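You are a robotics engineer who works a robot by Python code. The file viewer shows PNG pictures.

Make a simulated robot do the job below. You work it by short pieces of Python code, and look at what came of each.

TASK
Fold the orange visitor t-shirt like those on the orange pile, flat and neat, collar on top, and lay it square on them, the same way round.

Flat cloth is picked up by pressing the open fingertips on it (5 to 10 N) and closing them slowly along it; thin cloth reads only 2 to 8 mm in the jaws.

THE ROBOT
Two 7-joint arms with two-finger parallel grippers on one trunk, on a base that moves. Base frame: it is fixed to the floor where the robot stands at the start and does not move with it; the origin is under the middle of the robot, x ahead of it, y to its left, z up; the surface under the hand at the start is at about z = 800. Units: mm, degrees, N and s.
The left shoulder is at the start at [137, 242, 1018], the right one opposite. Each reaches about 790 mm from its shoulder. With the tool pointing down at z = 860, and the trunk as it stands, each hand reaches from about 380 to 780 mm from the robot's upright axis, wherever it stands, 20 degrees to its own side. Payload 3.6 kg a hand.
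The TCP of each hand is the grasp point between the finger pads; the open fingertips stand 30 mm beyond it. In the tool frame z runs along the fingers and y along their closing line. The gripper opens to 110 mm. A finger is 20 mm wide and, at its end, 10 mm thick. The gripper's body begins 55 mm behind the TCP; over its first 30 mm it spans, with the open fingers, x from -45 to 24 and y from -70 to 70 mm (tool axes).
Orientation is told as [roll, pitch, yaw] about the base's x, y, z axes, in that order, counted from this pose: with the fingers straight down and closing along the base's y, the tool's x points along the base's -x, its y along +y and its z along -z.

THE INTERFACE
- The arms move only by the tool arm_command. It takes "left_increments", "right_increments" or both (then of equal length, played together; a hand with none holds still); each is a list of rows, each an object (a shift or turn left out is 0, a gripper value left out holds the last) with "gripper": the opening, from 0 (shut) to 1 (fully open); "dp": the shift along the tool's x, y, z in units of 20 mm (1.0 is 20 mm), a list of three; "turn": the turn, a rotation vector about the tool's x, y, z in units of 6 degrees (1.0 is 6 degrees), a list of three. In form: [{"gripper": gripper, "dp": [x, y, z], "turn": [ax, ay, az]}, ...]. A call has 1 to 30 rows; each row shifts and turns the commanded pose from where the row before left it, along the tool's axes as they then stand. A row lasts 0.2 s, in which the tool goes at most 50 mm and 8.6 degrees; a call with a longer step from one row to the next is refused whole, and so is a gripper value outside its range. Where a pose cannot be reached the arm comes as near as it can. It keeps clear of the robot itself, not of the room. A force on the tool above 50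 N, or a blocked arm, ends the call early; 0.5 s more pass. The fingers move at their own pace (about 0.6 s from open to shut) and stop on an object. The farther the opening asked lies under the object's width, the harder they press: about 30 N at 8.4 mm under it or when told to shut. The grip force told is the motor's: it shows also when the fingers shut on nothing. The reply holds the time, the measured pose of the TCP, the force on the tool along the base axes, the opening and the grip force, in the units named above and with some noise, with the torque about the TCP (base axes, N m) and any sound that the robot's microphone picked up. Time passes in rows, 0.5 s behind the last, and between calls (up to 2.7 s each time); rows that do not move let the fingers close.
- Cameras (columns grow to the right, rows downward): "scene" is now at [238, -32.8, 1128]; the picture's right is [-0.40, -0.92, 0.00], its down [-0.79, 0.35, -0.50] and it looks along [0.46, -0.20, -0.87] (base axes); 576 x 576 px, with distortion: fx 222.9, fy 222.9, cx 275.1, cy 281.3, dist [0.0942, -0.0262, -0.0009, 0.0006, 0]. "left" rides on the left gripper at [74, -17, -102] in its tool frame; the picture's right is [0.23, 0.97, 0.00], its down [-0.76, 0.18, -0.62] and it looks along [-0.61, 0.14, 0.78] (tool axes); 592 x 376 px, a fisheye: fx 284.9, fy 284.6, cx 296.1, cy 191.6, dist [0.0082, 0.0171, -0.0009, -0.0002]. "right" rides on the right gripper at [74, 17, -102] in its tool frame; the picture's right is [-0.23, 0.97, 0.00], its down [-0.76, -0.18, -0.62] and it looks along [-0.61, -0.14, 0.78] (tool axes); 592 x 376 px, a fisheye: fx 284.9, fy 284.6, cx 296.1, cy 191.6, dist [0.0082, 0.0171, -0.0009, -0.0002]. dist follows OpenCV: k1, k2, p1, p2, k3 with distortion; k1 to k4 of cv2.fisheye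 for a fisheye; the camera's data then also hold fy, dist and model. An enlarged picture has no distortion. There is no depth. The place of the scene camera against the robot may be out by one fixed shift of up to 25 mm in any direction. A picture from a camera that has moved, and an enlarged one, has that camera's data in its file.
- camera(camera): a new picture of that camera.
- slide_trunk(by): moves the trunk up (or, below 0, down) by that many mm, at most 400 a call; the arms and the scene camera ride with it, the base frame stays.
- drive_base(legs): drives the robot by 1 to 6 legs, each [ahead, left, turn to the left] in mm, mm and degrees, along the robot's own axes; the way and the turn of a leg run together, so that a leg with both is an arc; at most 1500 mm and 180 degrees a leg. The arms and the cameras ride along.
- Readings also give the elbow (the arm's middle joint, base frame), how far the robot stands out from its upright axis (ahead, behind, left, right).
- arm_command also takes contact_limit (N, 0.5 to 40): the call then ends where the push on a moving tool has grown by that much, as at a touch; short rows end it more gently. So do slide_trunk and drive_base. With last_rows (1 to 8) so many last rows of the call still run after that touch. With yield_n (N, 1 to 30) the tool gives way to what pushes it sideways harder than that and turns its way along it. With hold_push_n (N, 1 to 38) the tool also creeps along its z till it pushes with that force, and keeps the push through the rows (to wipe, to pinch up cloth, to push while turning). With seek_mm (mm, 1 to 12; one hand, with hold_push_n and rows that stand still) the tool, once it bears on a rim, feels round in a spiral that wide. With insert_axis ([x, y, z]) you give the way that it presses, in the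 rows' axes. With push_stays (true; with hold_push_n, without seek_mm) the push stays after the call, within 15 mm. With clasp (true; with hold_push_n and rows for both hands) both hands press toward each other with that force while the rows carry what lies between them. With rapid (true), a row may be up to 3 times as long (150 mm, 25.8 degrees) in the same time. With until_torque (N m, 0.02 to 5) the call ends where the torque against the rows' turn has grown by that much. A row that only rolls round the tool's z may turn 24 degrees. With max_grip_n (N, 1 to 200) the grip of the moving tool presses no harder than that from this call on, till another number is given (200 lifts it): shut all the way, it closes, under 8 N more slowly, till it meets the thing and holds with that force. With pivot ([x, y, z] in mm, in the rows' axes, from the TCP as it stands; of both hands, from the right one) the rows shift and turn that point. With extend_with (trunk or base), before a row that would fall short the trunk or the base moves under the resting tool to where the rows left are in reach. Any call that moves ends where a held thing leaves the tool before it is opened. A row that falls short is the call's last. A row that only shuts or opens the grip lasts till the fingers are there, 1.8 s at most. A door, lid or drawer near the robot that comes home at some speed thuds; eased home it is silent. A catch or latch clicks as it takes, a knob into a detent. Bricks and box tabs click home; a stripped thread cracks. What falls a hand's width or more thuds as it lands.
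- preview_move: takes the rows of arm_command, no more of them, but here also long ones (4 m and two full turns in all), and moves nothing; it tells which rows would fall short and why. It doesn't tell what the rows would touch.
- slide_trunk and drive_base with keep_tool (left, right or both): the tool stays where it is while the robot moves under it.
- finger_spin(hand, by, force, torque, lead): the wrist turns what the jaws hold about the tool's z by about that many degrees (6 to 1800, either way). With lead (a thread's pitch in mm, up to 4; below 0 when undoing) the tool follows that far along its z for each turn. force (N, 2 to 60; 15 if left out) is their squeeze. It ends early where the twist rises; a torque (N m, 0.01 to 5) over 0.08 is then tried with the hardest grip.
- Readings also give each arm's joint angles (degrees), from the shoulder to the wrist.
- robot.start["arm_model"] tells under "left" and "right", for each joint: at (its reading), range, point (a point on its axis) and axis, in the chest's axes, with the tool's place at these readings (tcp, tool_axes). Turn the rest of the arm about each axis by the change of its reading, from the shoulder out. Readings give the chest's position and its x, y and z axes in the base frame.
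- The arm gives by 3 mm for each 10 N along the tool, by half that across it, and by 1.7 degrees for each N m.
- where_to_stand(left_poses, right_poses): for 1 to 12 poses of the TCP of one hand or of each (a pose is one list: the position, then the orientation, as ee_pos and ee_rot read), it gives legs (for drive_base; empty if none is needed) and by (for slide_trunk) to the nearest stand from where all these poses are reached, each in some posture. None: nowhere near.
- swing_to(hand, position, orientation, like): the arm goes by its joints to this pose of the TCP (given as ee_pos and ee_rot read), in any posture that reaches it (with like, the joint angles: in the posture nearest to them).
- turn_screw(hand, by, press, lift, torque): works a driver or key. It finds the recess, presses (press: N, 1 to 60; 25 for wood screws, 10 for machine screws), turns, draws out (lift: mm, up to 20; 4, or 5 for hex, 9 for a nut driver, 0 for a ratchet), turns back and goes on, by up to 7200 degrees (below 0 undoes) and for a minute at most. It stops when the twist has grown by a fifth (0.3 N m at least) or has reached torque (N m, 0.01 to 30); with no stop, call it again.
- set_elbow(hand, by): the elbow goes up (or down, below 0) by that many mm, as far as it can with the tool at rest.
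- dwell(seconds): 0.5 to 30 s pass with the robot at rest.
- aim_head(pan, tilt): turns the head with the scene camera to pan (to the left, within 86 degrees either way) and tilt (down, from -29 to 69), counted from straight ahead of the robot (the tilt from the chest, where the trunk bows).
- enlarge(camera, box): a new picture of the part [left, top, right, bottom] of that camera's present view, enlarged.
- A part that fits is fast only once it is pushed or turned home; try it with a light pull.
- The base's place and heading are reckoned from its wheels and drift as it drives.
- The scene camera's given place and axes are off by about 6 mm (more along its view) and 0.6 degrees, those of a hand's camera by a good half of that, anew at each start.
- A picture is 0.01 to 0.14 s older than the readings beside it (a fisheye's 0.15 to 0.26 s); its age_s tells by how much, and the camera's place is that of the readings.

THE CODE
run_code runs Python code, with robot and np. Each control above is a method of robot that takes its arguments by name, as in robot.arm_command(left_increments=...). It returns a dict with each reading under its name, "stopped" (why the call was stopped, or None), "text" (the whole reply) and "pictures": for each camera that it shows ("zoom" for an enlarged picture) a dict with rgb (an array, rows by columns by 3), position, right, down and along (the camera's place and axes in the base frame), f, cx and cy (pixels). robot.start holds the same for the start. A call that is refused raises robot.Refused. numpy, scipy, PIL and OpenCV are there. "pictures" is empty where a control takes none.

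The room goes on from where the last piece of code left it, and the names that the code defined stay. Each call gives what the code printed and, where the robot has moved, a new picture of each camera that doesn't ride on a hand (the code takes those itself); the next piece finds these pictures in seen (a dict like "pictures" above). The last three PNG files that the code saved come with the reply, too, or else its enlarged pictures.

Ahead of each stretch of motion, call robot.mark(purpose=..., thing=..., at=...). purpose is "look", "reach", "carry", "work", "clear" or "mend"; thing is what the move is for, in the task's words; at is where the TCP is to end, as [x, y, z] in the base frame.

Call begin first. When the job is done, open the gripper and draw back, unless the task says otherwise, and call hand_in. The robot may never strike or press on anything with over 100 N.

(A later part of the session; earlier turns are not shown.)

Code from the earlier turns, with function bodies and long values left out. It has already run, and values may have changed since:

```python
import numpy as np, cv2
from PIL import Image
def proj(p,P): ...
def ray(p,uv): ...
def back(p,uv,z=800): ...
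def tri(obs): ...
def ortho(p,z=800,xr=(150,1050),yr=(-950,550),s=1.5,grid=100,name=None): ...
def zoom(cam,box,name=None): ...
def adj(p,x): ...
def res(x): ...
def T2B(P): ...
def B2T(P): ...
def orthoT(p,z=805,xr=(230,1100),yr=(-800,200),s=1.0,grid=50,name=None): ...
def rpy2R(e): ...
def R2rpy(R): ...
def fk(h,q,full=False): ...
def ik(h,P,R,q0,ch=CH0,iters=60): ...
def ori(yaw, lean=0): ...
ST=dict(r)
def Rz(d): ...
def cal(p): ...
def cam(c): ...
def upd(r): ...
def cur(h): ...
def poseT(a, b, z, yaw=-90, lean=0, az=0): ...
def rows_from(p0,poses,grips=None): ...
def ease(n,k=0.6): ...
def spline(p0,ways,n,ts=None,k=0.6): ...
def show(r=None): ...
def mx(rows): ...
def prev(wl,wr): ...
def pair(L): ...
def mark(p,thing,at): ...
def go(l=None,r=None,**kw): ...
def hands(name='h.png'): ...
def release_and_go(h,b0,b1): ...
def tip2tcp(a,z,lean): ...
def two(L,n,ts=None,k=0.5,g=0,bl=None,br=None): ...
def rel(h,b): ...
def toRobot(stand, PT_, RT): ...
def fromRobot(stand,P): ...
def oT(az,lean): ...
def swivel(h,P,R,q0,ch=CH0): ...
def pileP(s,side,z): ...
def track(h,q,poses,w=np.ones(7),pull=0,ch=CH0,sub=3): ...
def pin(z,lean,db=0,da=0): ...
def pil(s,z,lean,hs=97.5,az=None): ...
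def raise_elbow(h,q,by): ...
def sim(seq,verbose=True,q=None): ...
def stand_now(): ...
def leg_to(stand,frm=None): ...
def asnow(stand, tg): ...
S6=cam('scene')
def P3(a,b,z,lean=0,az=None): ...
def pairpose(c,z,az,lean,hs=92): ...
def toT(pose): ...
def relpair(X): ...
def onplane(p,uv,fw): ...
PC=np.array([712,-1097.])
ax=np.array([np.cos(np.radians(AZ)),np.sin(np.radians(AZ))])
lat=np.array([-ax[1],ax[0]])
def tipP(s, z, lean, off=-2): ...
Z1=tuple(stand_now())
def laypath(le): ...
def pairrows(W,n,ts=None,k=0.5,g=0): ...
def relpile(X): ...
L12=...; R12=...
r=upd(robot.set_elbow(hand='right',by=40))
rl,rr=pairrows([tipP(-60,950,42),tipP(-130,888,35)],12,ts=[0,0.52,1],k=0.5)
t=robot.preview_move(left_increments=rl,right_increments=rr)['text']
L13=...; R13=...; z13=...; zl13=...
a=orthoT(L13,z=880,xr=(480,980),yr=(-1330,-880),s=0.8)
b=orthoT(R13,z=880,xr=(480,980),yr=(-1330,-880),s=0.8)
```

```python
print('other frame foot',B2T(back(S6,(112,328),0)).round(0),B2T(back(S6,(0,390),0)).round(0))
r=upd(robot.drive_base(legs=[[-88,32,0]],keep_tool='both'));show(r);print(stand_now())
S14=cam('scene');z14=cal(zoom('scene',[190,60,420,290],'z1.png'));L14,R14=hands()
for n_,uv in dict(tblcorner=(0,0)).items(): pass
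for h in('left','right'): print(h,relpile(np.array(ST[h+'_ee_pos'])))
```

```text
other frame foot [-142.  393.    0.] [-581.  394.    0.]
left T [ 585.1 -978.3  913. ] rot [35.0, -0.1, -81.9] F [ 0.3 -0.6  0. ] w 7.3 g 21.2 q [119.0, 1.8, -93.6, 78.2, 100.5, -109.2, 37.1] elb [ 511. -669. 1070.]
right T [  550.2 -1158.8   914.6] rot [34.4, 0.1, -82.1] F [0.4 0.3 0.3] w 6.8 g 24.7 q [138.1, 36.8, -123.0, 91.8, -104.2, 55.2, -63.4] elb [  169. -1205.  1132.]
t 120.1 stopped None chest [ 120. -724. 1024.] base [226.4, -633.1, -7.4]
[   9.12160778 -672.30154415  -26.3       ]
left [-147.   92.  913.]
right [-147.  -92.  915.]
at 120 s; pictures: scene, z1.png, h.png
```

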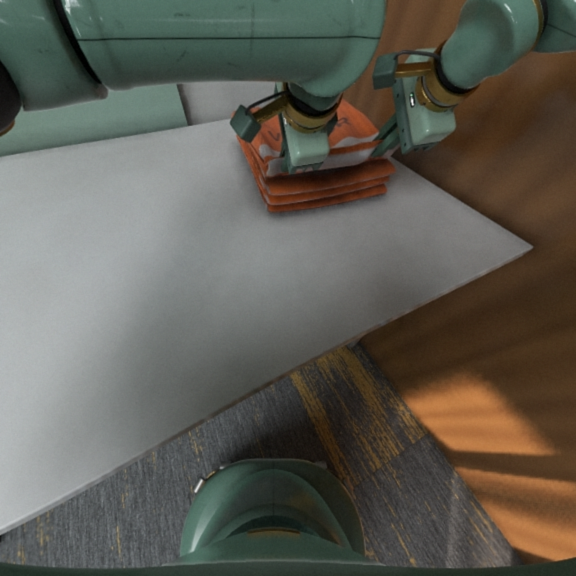

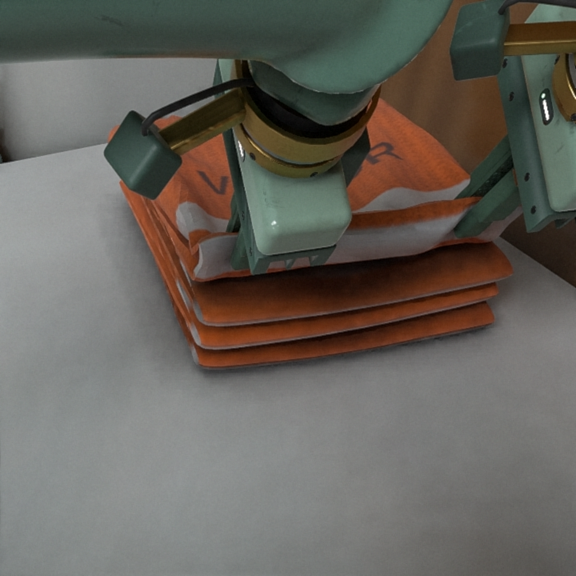

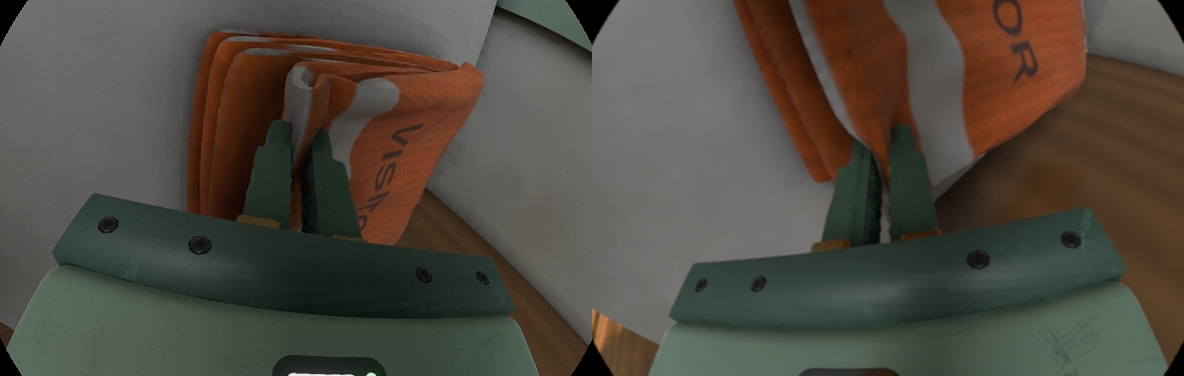

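```python
rl,rr=pairrows([tipP(-143,873,45,off=-1)],4)
t=robot.preview_move(left_increments=rl,right_increments=rr)['text'];print(t)
if t.startswith('every'):
    go(rl,rr,contact_limit=5);S15=cam('scene');z15=cal(zoom('scene',[220,70,420,270],'z1.png'));L15,R15=hands();zl15=zoom('left',[180,0,500,240],'z2.png')
```

```text
every row is in reach
left T [ 568.8 -976.7  894.7] rot [45.0, -0.1, -82.3] F [ 1.5 -0.3  1.3] w 7.3 g 20.7 q [118.9, 1.2, -99.2, 87.1, 91.7, -110.3, 48.3] elb [ 510. -673. 1066.]
right T [  533.4 -1157.5   895.8] rot [45.1, 0.1, -82.0] F [1.8 0.3 1.8] w 6.8 g 24.1 q [136.4, 43.9, -124.4, 104.3, -127.0, 46.9, -41.4] elb [  140. -1225.  1114.]
t 121.7 stopped None chest [ 120. -724. 1024.] base [226.5, -633.2, -7.4]
at 122 s; pictures: scene, z1.png, h.png, z2.png
```

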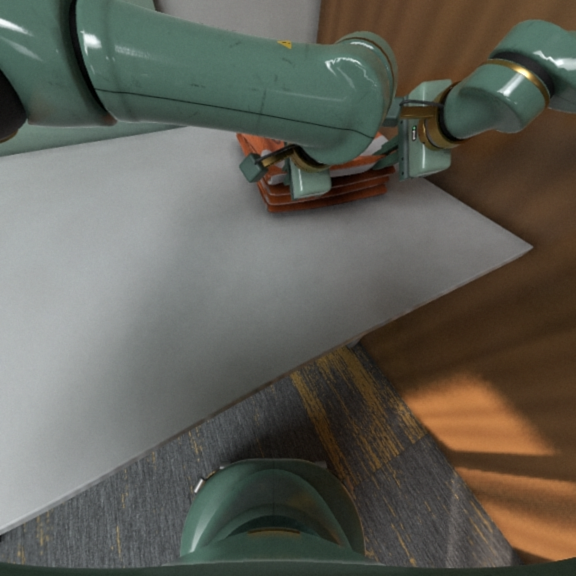

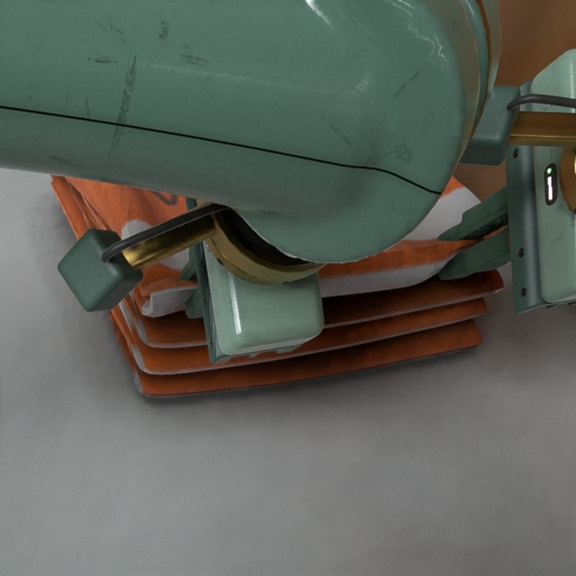

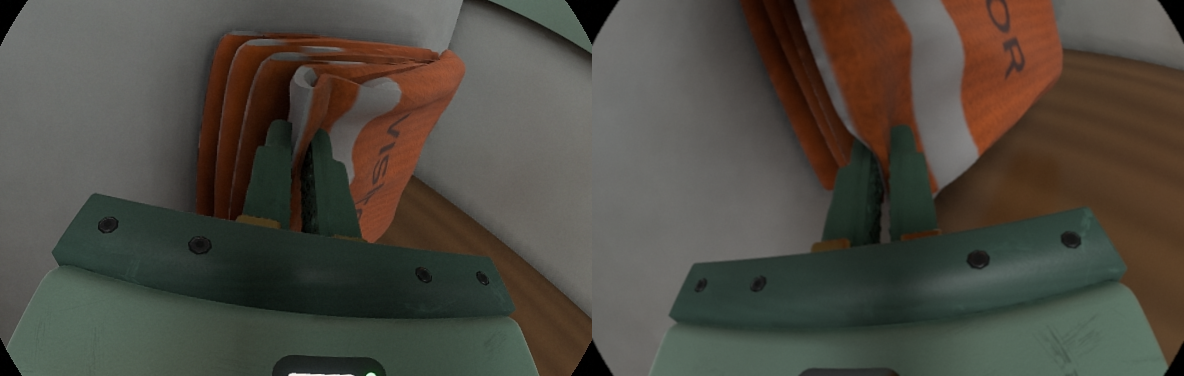

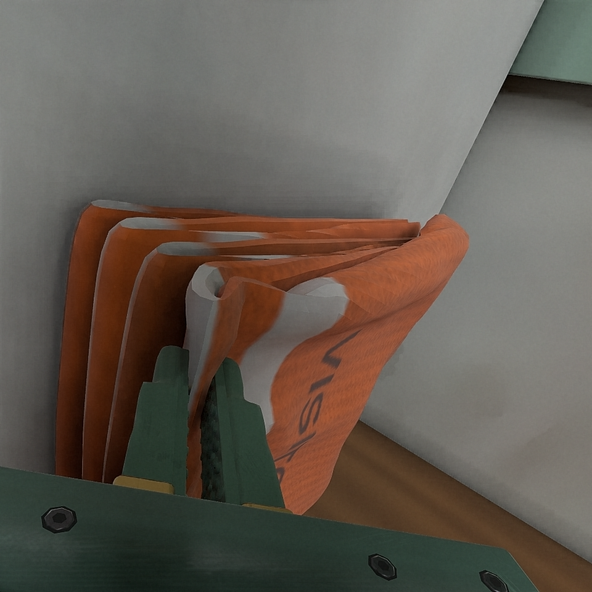

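```python
def onlat(p,uv,l):
    d=B2T(ray(p,uv));o=B2T(p['position']);t=(l-(o[:2]-PC)@lat)/(d[:2]@lat);X=o+t*d;return np.array([(X[:2]-PC)@ax,l,X[2]]).round(0)
print('cam',relpile(zl15['position']))
for n_,uv in dict(pileFLtop=(420,238),pileFLmid=(419,224),shTip=(441,215),shOuter=(468,240),pileNL=(158,247),foldLow=(198,270),foldApex=(218,298)).items():
    print(n_,[onlat(zl15,uv,l) for l in (128,135,142)],relpile(back(zl15,uv,858)))
za=zoom('left',[400,20,490,110],'z1.png');zb=zoom('right',[400,0,520,120],'z2.png');zc3=cal(zoom('scene',[225,115,285,175],'z3.png'))
```

```text
cam [-246.  166.  954.]
pileFLtop [array([464., 128., 752.]), array([332., 135., 789.]), array([200., 142., 827.])] [ 91. 148. 858.]
pileFLmid [array([985., 128., 584.]), array([756., 135., 653.]), array([527., 142., 721.])] [ 73. 156. 858.]
shTip [array([6805.,  128., -943.]), array([5494.,  135., -591.]), array([4184.,  142., -238.])] [110. 164. 858.]
shOuter [array([975., 128., 712.]), array([748., 135., 757.]), array([521., 142., 802.])] [239. 151. 858.]
pileNL [array([-129.,  128.,  827.]), array([-151.,  135.,  850.]), array([-172.,  142.,  874.])] [-158.  137.  858.]
foldLow [array([-131.,  128.,  853.]), array([-152.,  135.,  872.]), array([-174.,  142.,  890.])] [-137.  130.  858.]
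foldApex [array([-146.,  128.,  877.]), array([-165.,  135.,  891.]), array([-183.,  142.,  906.])] [-121.  119.  858.]
at 122 s; pictures: z1.png, z2.png, z3.png
```

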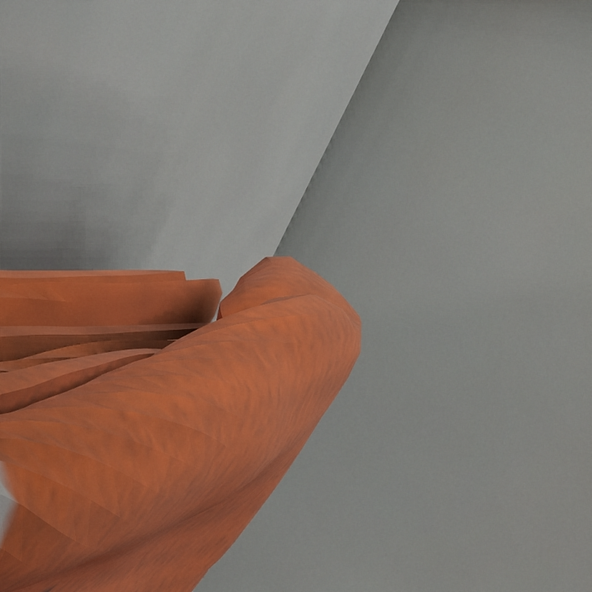

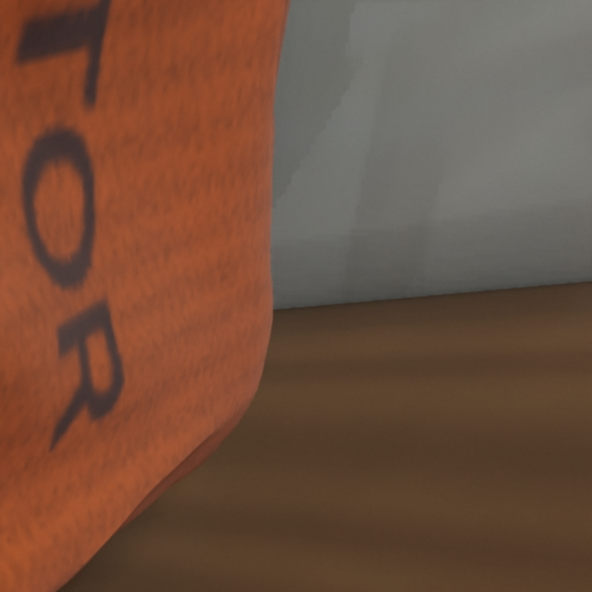

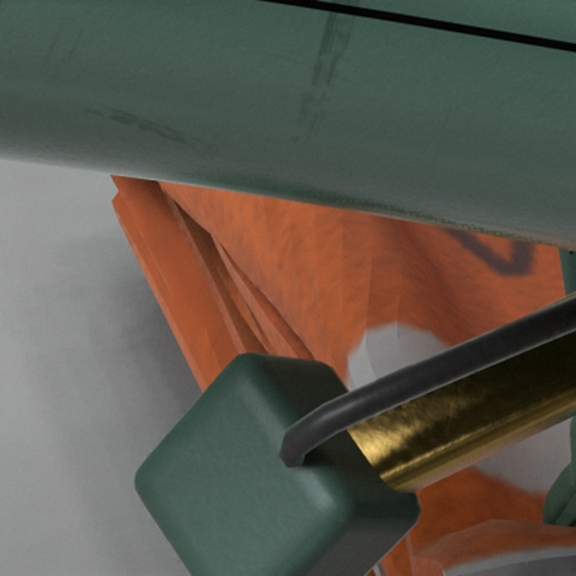

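```python
rl,rr=pairrows([tipP(-150,875,45,off=-1)],2)
go(rl,rr)
mark('clear','folded orange visitor t-shirt on the orange pile',T2B(pileP(-225,-92,965)))
W=[tipP(-148,878,45,off=-1),tipP(-156,885,45,off=-1),tipP(-172,899,44,off=-1),tipP(-190,918,42,off=0),tipP(-203,942,38,off=4)]
g=[0.17,0.22,0.28,0.34,0.42]
RW=[rows_from(cur(h),[toT(w[h]) for w in W],g) for h in('left','right')]
t=robot.preview_move(left_increments=RW[0],right_increments=RW[1])['text'];print(t)
sim([('out',tuple(stand_now()),W[-1])])
if t.startswith('every'):
    go(*RW);S16=cam('scene');z16=cal(zoom('scene',[220,70,420,270],'z1.png'));L16,R16=hands();zl16=zoom('left',[180,0,500,240],'z2.png')
```

```text
left T [ 561.6 -974.7  895.3] rot [45.0, -0.2, -81.8] F [ 1.3 -0.8  0.9] w 7.3 g 20.3 q [119.6, 0.9, -99.6, 88.2, 93.1, -111.4, 50.6] elb [ 509. -673. 1070.]
right T [  526.1 -1155.6   896.7] rot [45.0, 0.0, -82.0] F [1.4 0.1 1. ] w 6.8 g 24.4 q [137.0, 44.9, -124.5, 106.2, -127.9, 47.7, -40.9] elb [  134. -1227.  1115.]
t 122.7 stopped None chest [ 120. -724. 1024.] base [226.5, -633.2, -7.4]
every row is in reach
out | l e0 q[130, 2, -94, 92, 113, -118, 53] el[496, -666, 1125] | r e0 q[151, 47, -124, 111, -110, 60, -56] el[96, -1223, 1157]
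left T [ 512.  -961.1  966.3] rot [37.8, 0.3, -82.3] F [ 0.3 -0.7  0.1] w 46.4 g 0.2 q [129.8, 1.0, -94.1, 91.5, 113.6, -117.7, 53.1] elb [ 496. -667. 1127.]
right T [  477.7 -1140.5   966.3] rot [38.1, -0.1, -82.2] F [ 1.  -0.1  0.5] w 46.6 g 0.1 q [148.5, 48.9, -121.5, 111.6, -112.5, 62.6, -56.7] elb [   95. -1226.  1149.]
t 124.3 stopped None chest [ 120. -724. 1024.] base [226.5, -633.3, -7.4]
at 124 s; pictures: scene, z1.png, h.png, z2.png
```

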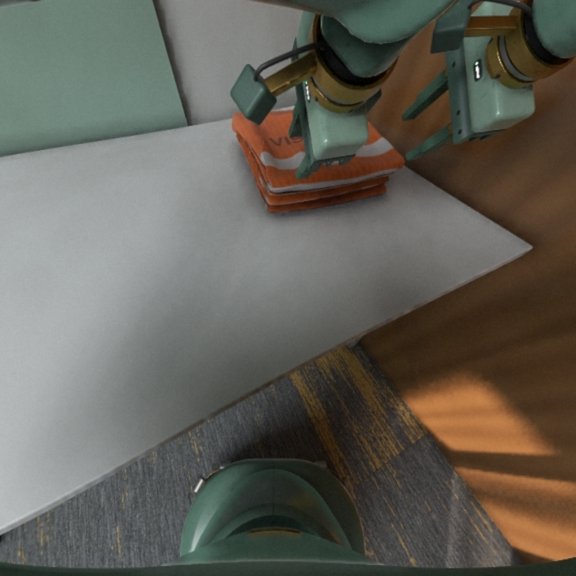

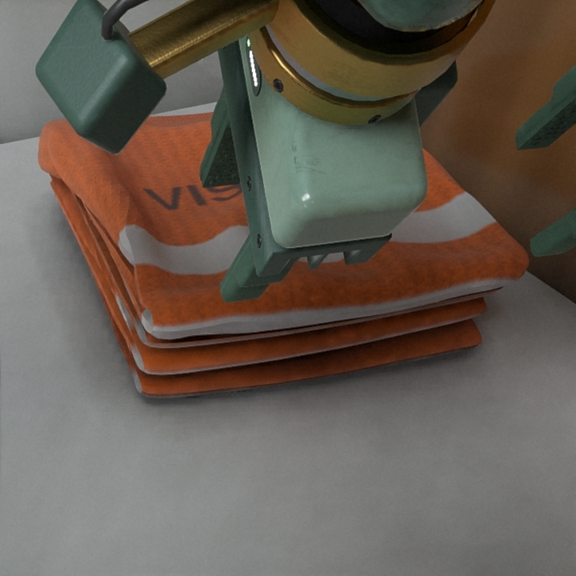

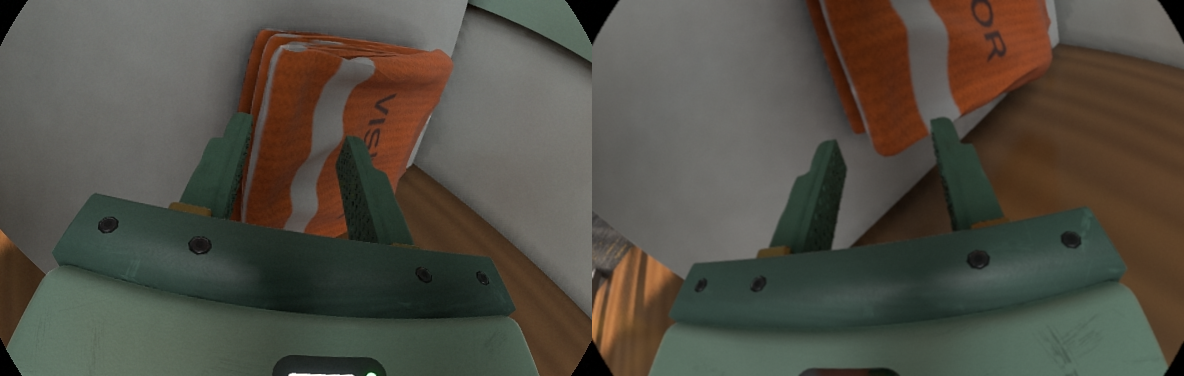

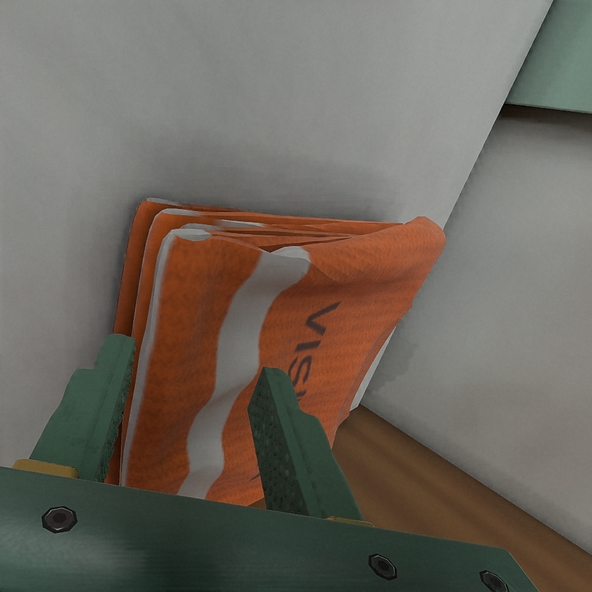

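```python
mark('clear','folded orange visitor t-shirt on the orange pile',np.array(ST['right_ee_pos'])+[0,0,260])
r=upd(robot.slide_trunk(by=260));show(r);print(ST['chest axes'],ST['head pan, tilt'])
S17=cam('scene');L17,R17=hands()
c=proj(S17,T2B(np.r_[PC,870]));print(c)
z17=cal(zoom('scene',[int(c[0]-85),int(c[1]-80),int(c[0]+85),int(c[1]+90)],'z1.png'))
orthoT([S17,z17],z=875,xr=(480,980),yr=(-1350,-850),s=0.7,name='o1.png');
```

```text
left T [ 512.  -961.5 1225. ] rot [38.2, 0.3, -82.2] F [ 0.4 -0.4  0.3] w 46.4 g 0.1 q [110.2, -3.3, -95.0, 69.2, 103.1, -107.5, 31.6] elb [ 410. -650. 1365.]
right T [  478.1 -1141.3  1225.3] rot [38.0, 0.1, -82.1] F [0.3 0.2 0.2] w 46.6 g 0.1 q [113.6, 41.6, -102.0, 87.5, -115.4, 69.4, -74.3] elb [   81. -1182.  1360.]
t 128.0 stopped None chest [  38. -684. 1284.] base [226.5, -633.2, -7.4]
[[0.9888, -0.1291, -0.0751], [0.1295, 0.9916, 0.0002], [0.0745, -0.0099, 0.9972]] [0.0, 56.0]
[295.51956035 205.12253158]
at 128 s; pictures: scene, h.png, z1.png, o1.png
```

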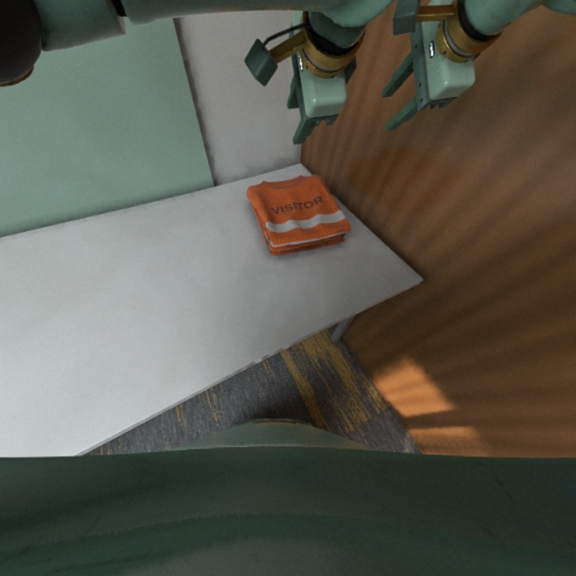

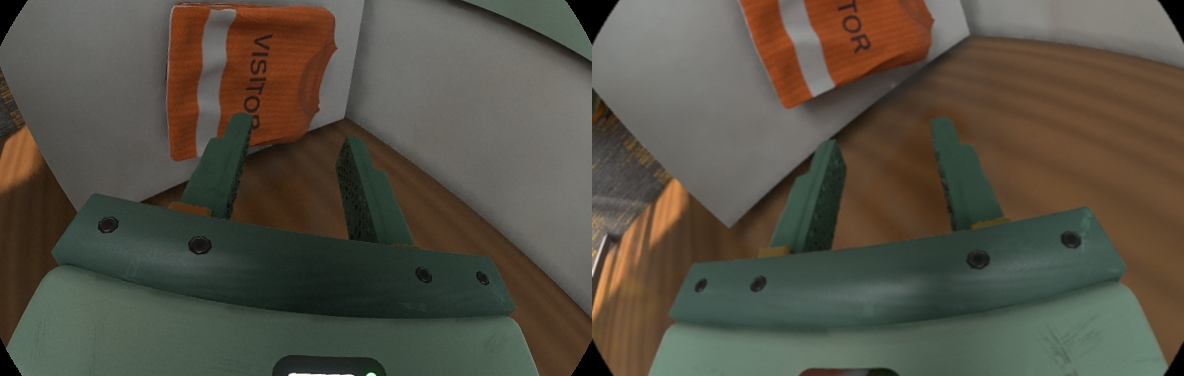

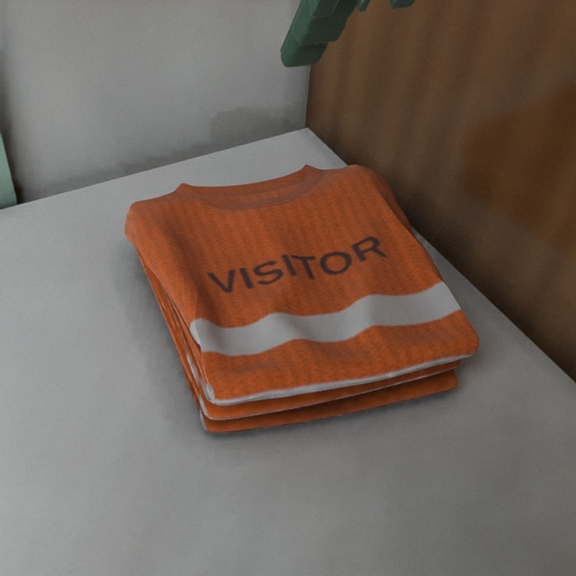

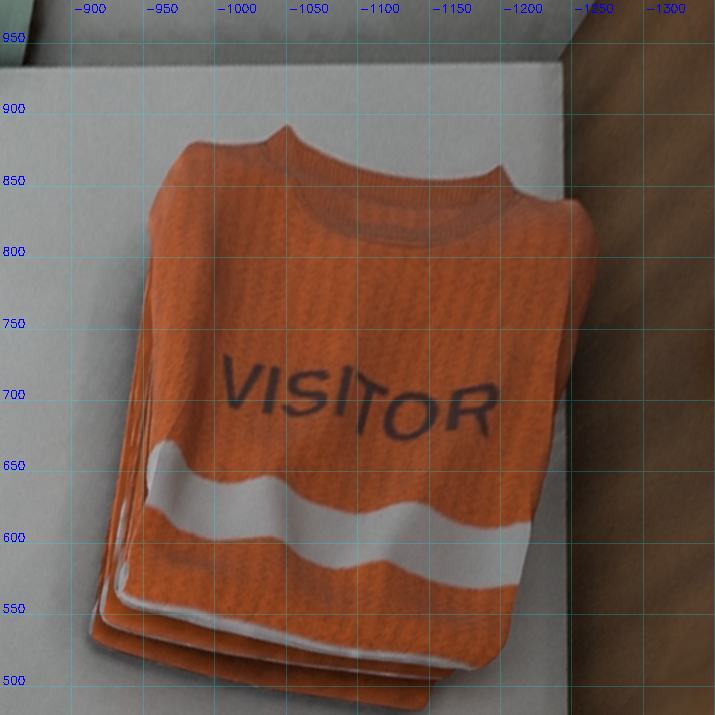

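```python
zA=zoom('left',[150,0,350,170],'z1.png');zB=zoom('right',[140,0,350,130],'z2.png')
a=orthoT(zA,z=880,xr=(480,980),yr=(-1330,-880),s=0.8);b=orthoT(zB,z=880,xr=(480,980),yr=(-1330,-880),s=0.8)
im=np.hstack([a,b])
for off in (0,a.shape[1]):
    pts=np.array([[(-880-b_)/0.8+off,(980-a_)/0.8] for a_,b_ in [(587,-941),(528,-1198),(840,-1254),(892,-994)]]).astype(np.int32)
    cv2.polylines(im,[pts],True,(0,255,0),1)
Image.fromarray(im).save('o2.png')
```

```text
at 128 s; pictures: z1.png, z2.png, o2.png
```

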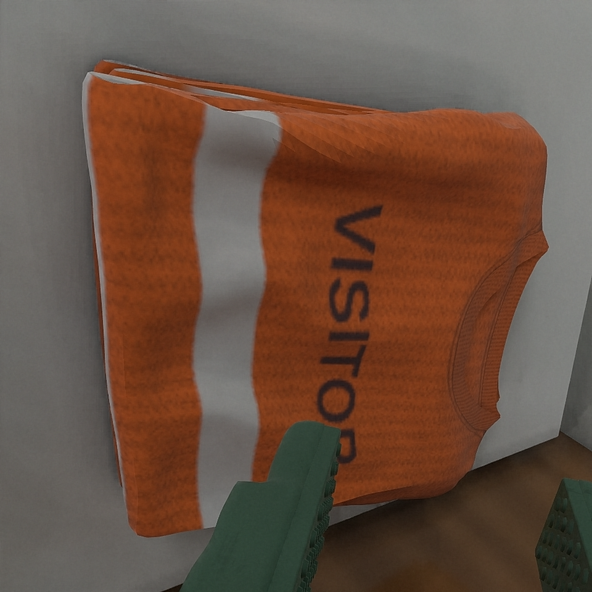

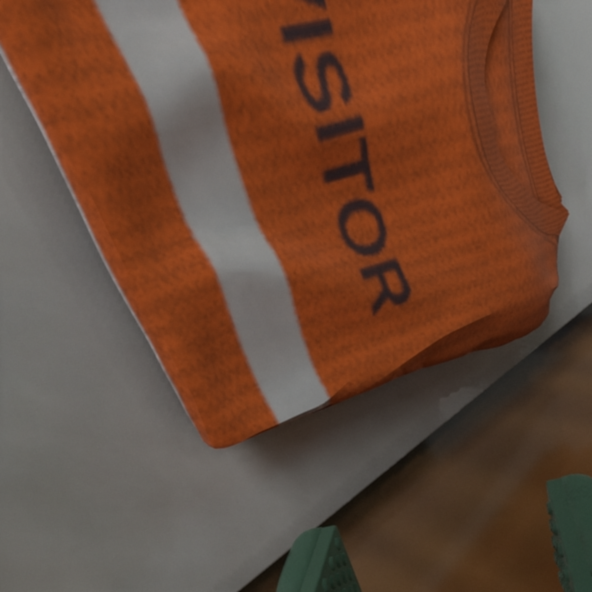

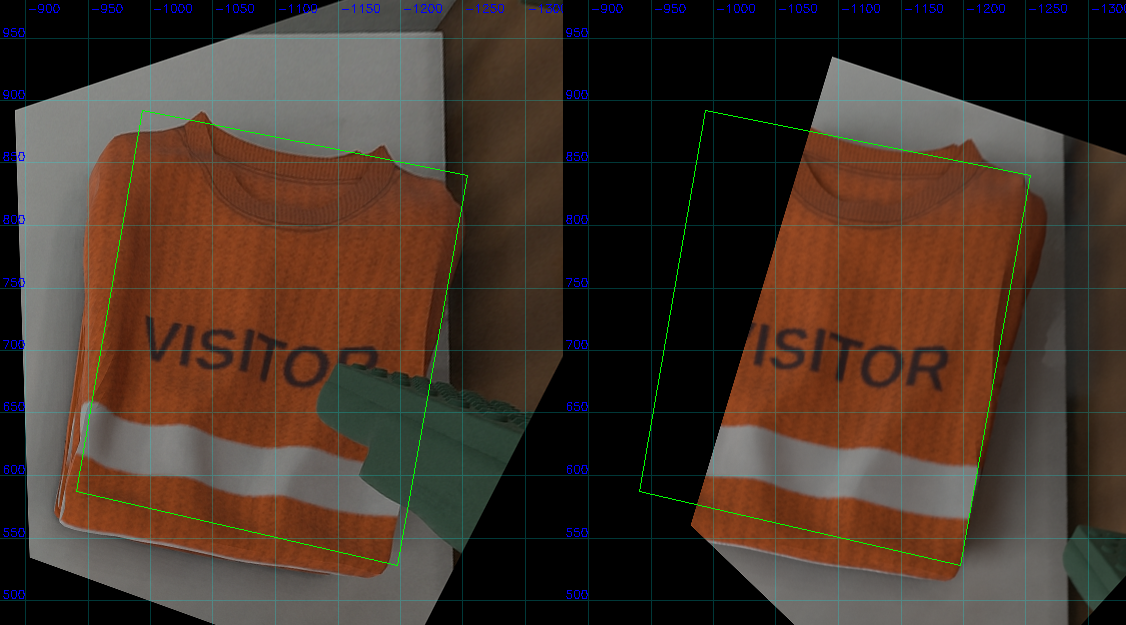

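```python
O={'collar tip L':[(z17,(182,183)),(zA,(549,248)),(zl16,None)],'collar tip R':[(z17,(307,165)),(zA,(499,417)),(zB,(568,213))],
'V foot':[(z17,(228,291)),(zA,(337,226))],'T foot':[(z17,(309,279)),(zA,(326,356)),(zB,(327,178))],'R foot':[(z17,(384,255)),(zB,(376,312))],
'stripe R low':[(z17,(461,310)),(zA,(203,527)),(zB,(279,423))],'stripe L top':[(z17,(197,320)),(zA,(279,117))],'stripe L low':[(z17,(200,349)),(zA,(206,107))],
'fold R':[(z17,(476,350)),(zA,(136,533)),(zB,(213,446))],'fold L':[(z17,(212,401)),(zA,(88,74))],'shoulder L':[(z17,(128,215)),(zA,(535,125))],'shoulder R':[(z17,(378,172)),(zA,(452,490)),(zB,(546,320))],
'pile bottom NL':[(z17,(206,430)),(zA,(101,62))],'neck mid':[(z17,(246,208)),(zA,(450,350))]}
for n_,o in O.items():
    o=[x for x in o if x[1] is not None];X,e=tri(o);print(n_,relpile(X),[x.tolist() for x in e])
for uv in [(440,110),(480,112),(400,113),(340,115)]: print('left edge',[relpile(back(zA,uv,z)) for z in (855,870)])
for uv in [(520,338),(480,347),(420,368)]: print('right edge',[relpile(back(zB,uv,z)) for z in (855,870)])
zoom('scene',[240,165,360,265],'z1.png');
```

```text
collar tip L [171.  83. 874.] [[-3.5, -0.5], [-2.9, 4.9]]
collar tip R [199. -80. 853.] [[-4.3, 1.9], [1.0, 6.1], [-2.0, 0.6]]
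V foot [-36.  83. 879.] [[-3.0, 0.2], [-1.5, 5.2]]
T foot [-22. -10. 862.] [[-3.2, 2.1], [-1.0, 7.0], [1.2, -3.0]]
R foot [-27. -91. 884.] [[-0.5, -0.2], [-0.3, 0.9]]
stripe R low [-121. -135.  875.] [[-4.0, 2.4], [-0.1, 5.8], [0.9, -0.6]]
stripe L top [-94. 133. 901.] [[-6.5, -0.5], [-4.2, 12.7]]
stripe L low [-130.  134.  897.] [[-1.7, 0.0], [-0.8, 3.7]]
fold R [-168. -133.  866.] [[-2.2, 1.0], [-0.9, 3.0], [1.2, -0.4]]
fold L [-179.  136.  878.] [[-1.8, 0.1], [-0.5, 4.2]]
shoulder L [101. 160. 891.] [[-4.2, -1.4], [-4.9, 6.7]]
shoulder R [ 150. -153.  862.] [[-5.3, 1.8], [0.8, 5.3], [-1.7, 2.0]]
pile bottom NL [-152.  136.  810.] [[-2.5, 0.0], [-0.8, 5.5]]
neck mid [ 58.  26. 906.] [[8.2, -2.8], [1.5, -12.7]]
left edge [array([ 49., 158., 855.]), array([ 38., 158., 870.])]
left edge [array([ 85., 162., 855.]), array([ 71., 163., 870.])]
left edge [array([ 17., 151., 855.]), array([  7., 151., 870.])]
left edge [array([-27., 142., 855.]), array([-36., 143., 870.])]
right edge [array([ 126., -159.,  855.]), array([ 113., -154.,  870.])]
right edge [array([  80., -151.,  855.]), array([  68., -147.,  870.])]
right edge [array([  15., -146.,  855.]), array([   6., -142.,  870.])]
at 128 s; pictures: z1.png
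```

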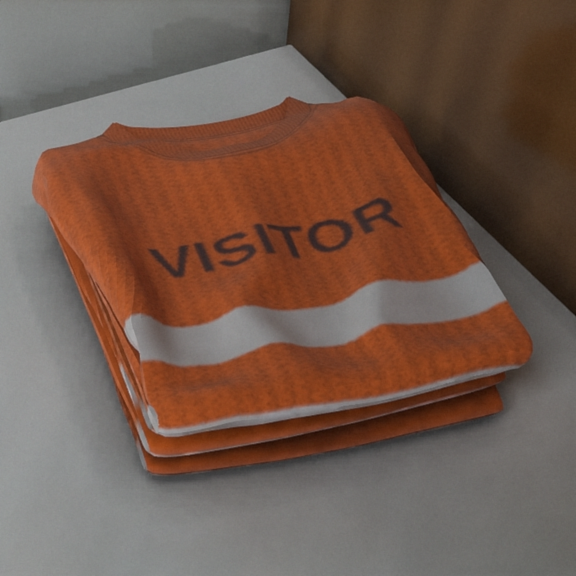

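```python
O={'stripe L top':[(zl16,(309,258)),(zA,(281,125))],'stripe L low':[(zl16,(262,251)),(zA,(206,107))],'V foot':[(zl16,(305,319)),(zA,(337,225))],'V top':[(zl16,(339,304)),(zA,(381,209))],
'fold L':[(zl16,(173,232)),(zA,(88,73))],'pile bottom NL':[(zl16,(146,200)),(zA,(101,62))],'pile mid NL':[(zl16,(162,211)),(zA,(113,70))],'shoulder':[(zl16,(443,237)),(zA,(546,150))]}
for n_,o in O.items():
    X,e=tri(o);print(n_,relpile(X),[x.tolist() for x in e])
# plane sweep along the stripe and print
from scipy.ndimage import gaussian_filter
zs_=np.arange(850,915,2.5);cost=[]
for z in zs_:
    ims=[orthoT(p,z=z,xr=(500,920),yr=(-1290,-910),s=1.5,grid=0).astype(float) for p in (zA,zB,z17,zl16)]
    f=[]
    for im in ims:
        g=im[...,2]/(im.sum(-1)+1)*3+im[...,0]/255*0.0;d=im[...,0]/(gaussian_filter(im[...,0],8)+1)
        f.append((g-gaussian_filter(g,8))+0.8*(d-1))
    cost.append(gaussian_filter((f[0]-f[2])**2,6))
cost=np.array(cost);H=zs_[cost.argmin(0)]
vis=cv2.applyColorMap(((H-850)/65*255).astype(np.uint8),cv2.COLORMAP_JET)[...,::-1]
base=orthoT(zA,z=880,xr=(500,920),yr=(-1290,-910),s=1.5,grid=0)
Image.fromarray(cv2.resize(np.hstack([base,vis]),None,fx=2,fy=2)).save('o1.png')
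```

```text
stripe L top [-85. 133. 891.] [[1.0, -2.1], [-0.5, 2.6]]
stripe L low [-126.  134.  890.] [[0.8, -1.8], [-0.4, 2.2]]
V foot [-30.  84. 870.] [[1.0, -1.7], [-0.8, 2.2]]
V top [ -2.  97. 877.] [[1.0, -1.7], [-0.7, 2.3]]
fold L [-179.  137.  881.] [[0.9, -2.2], [-0.4, 2.4]]
pile bottom NL [-154.  138.  816.] [[0.5, -1.6], [-0.2, 2.0]]
pile mid NL [-153.  137.  833.] [[0.7, -2.1], [-0.4, 2.6]]
shoulder [147. 152. 867.] [[-0.6, 0.9], [0.4, -1.2]]
at 128 s; pictures: o1.png
```

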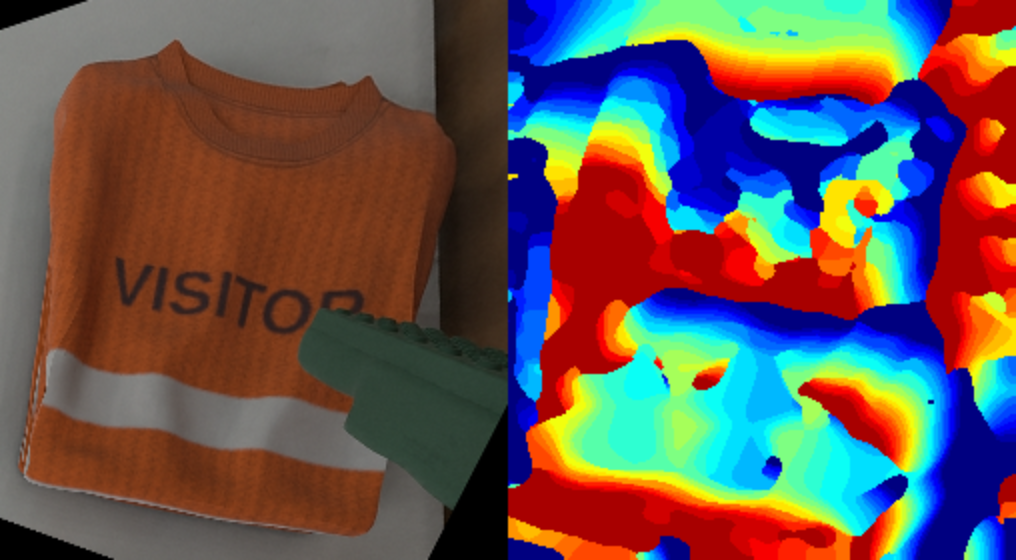

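Request:
hand_in()

```text
Handed in.
```

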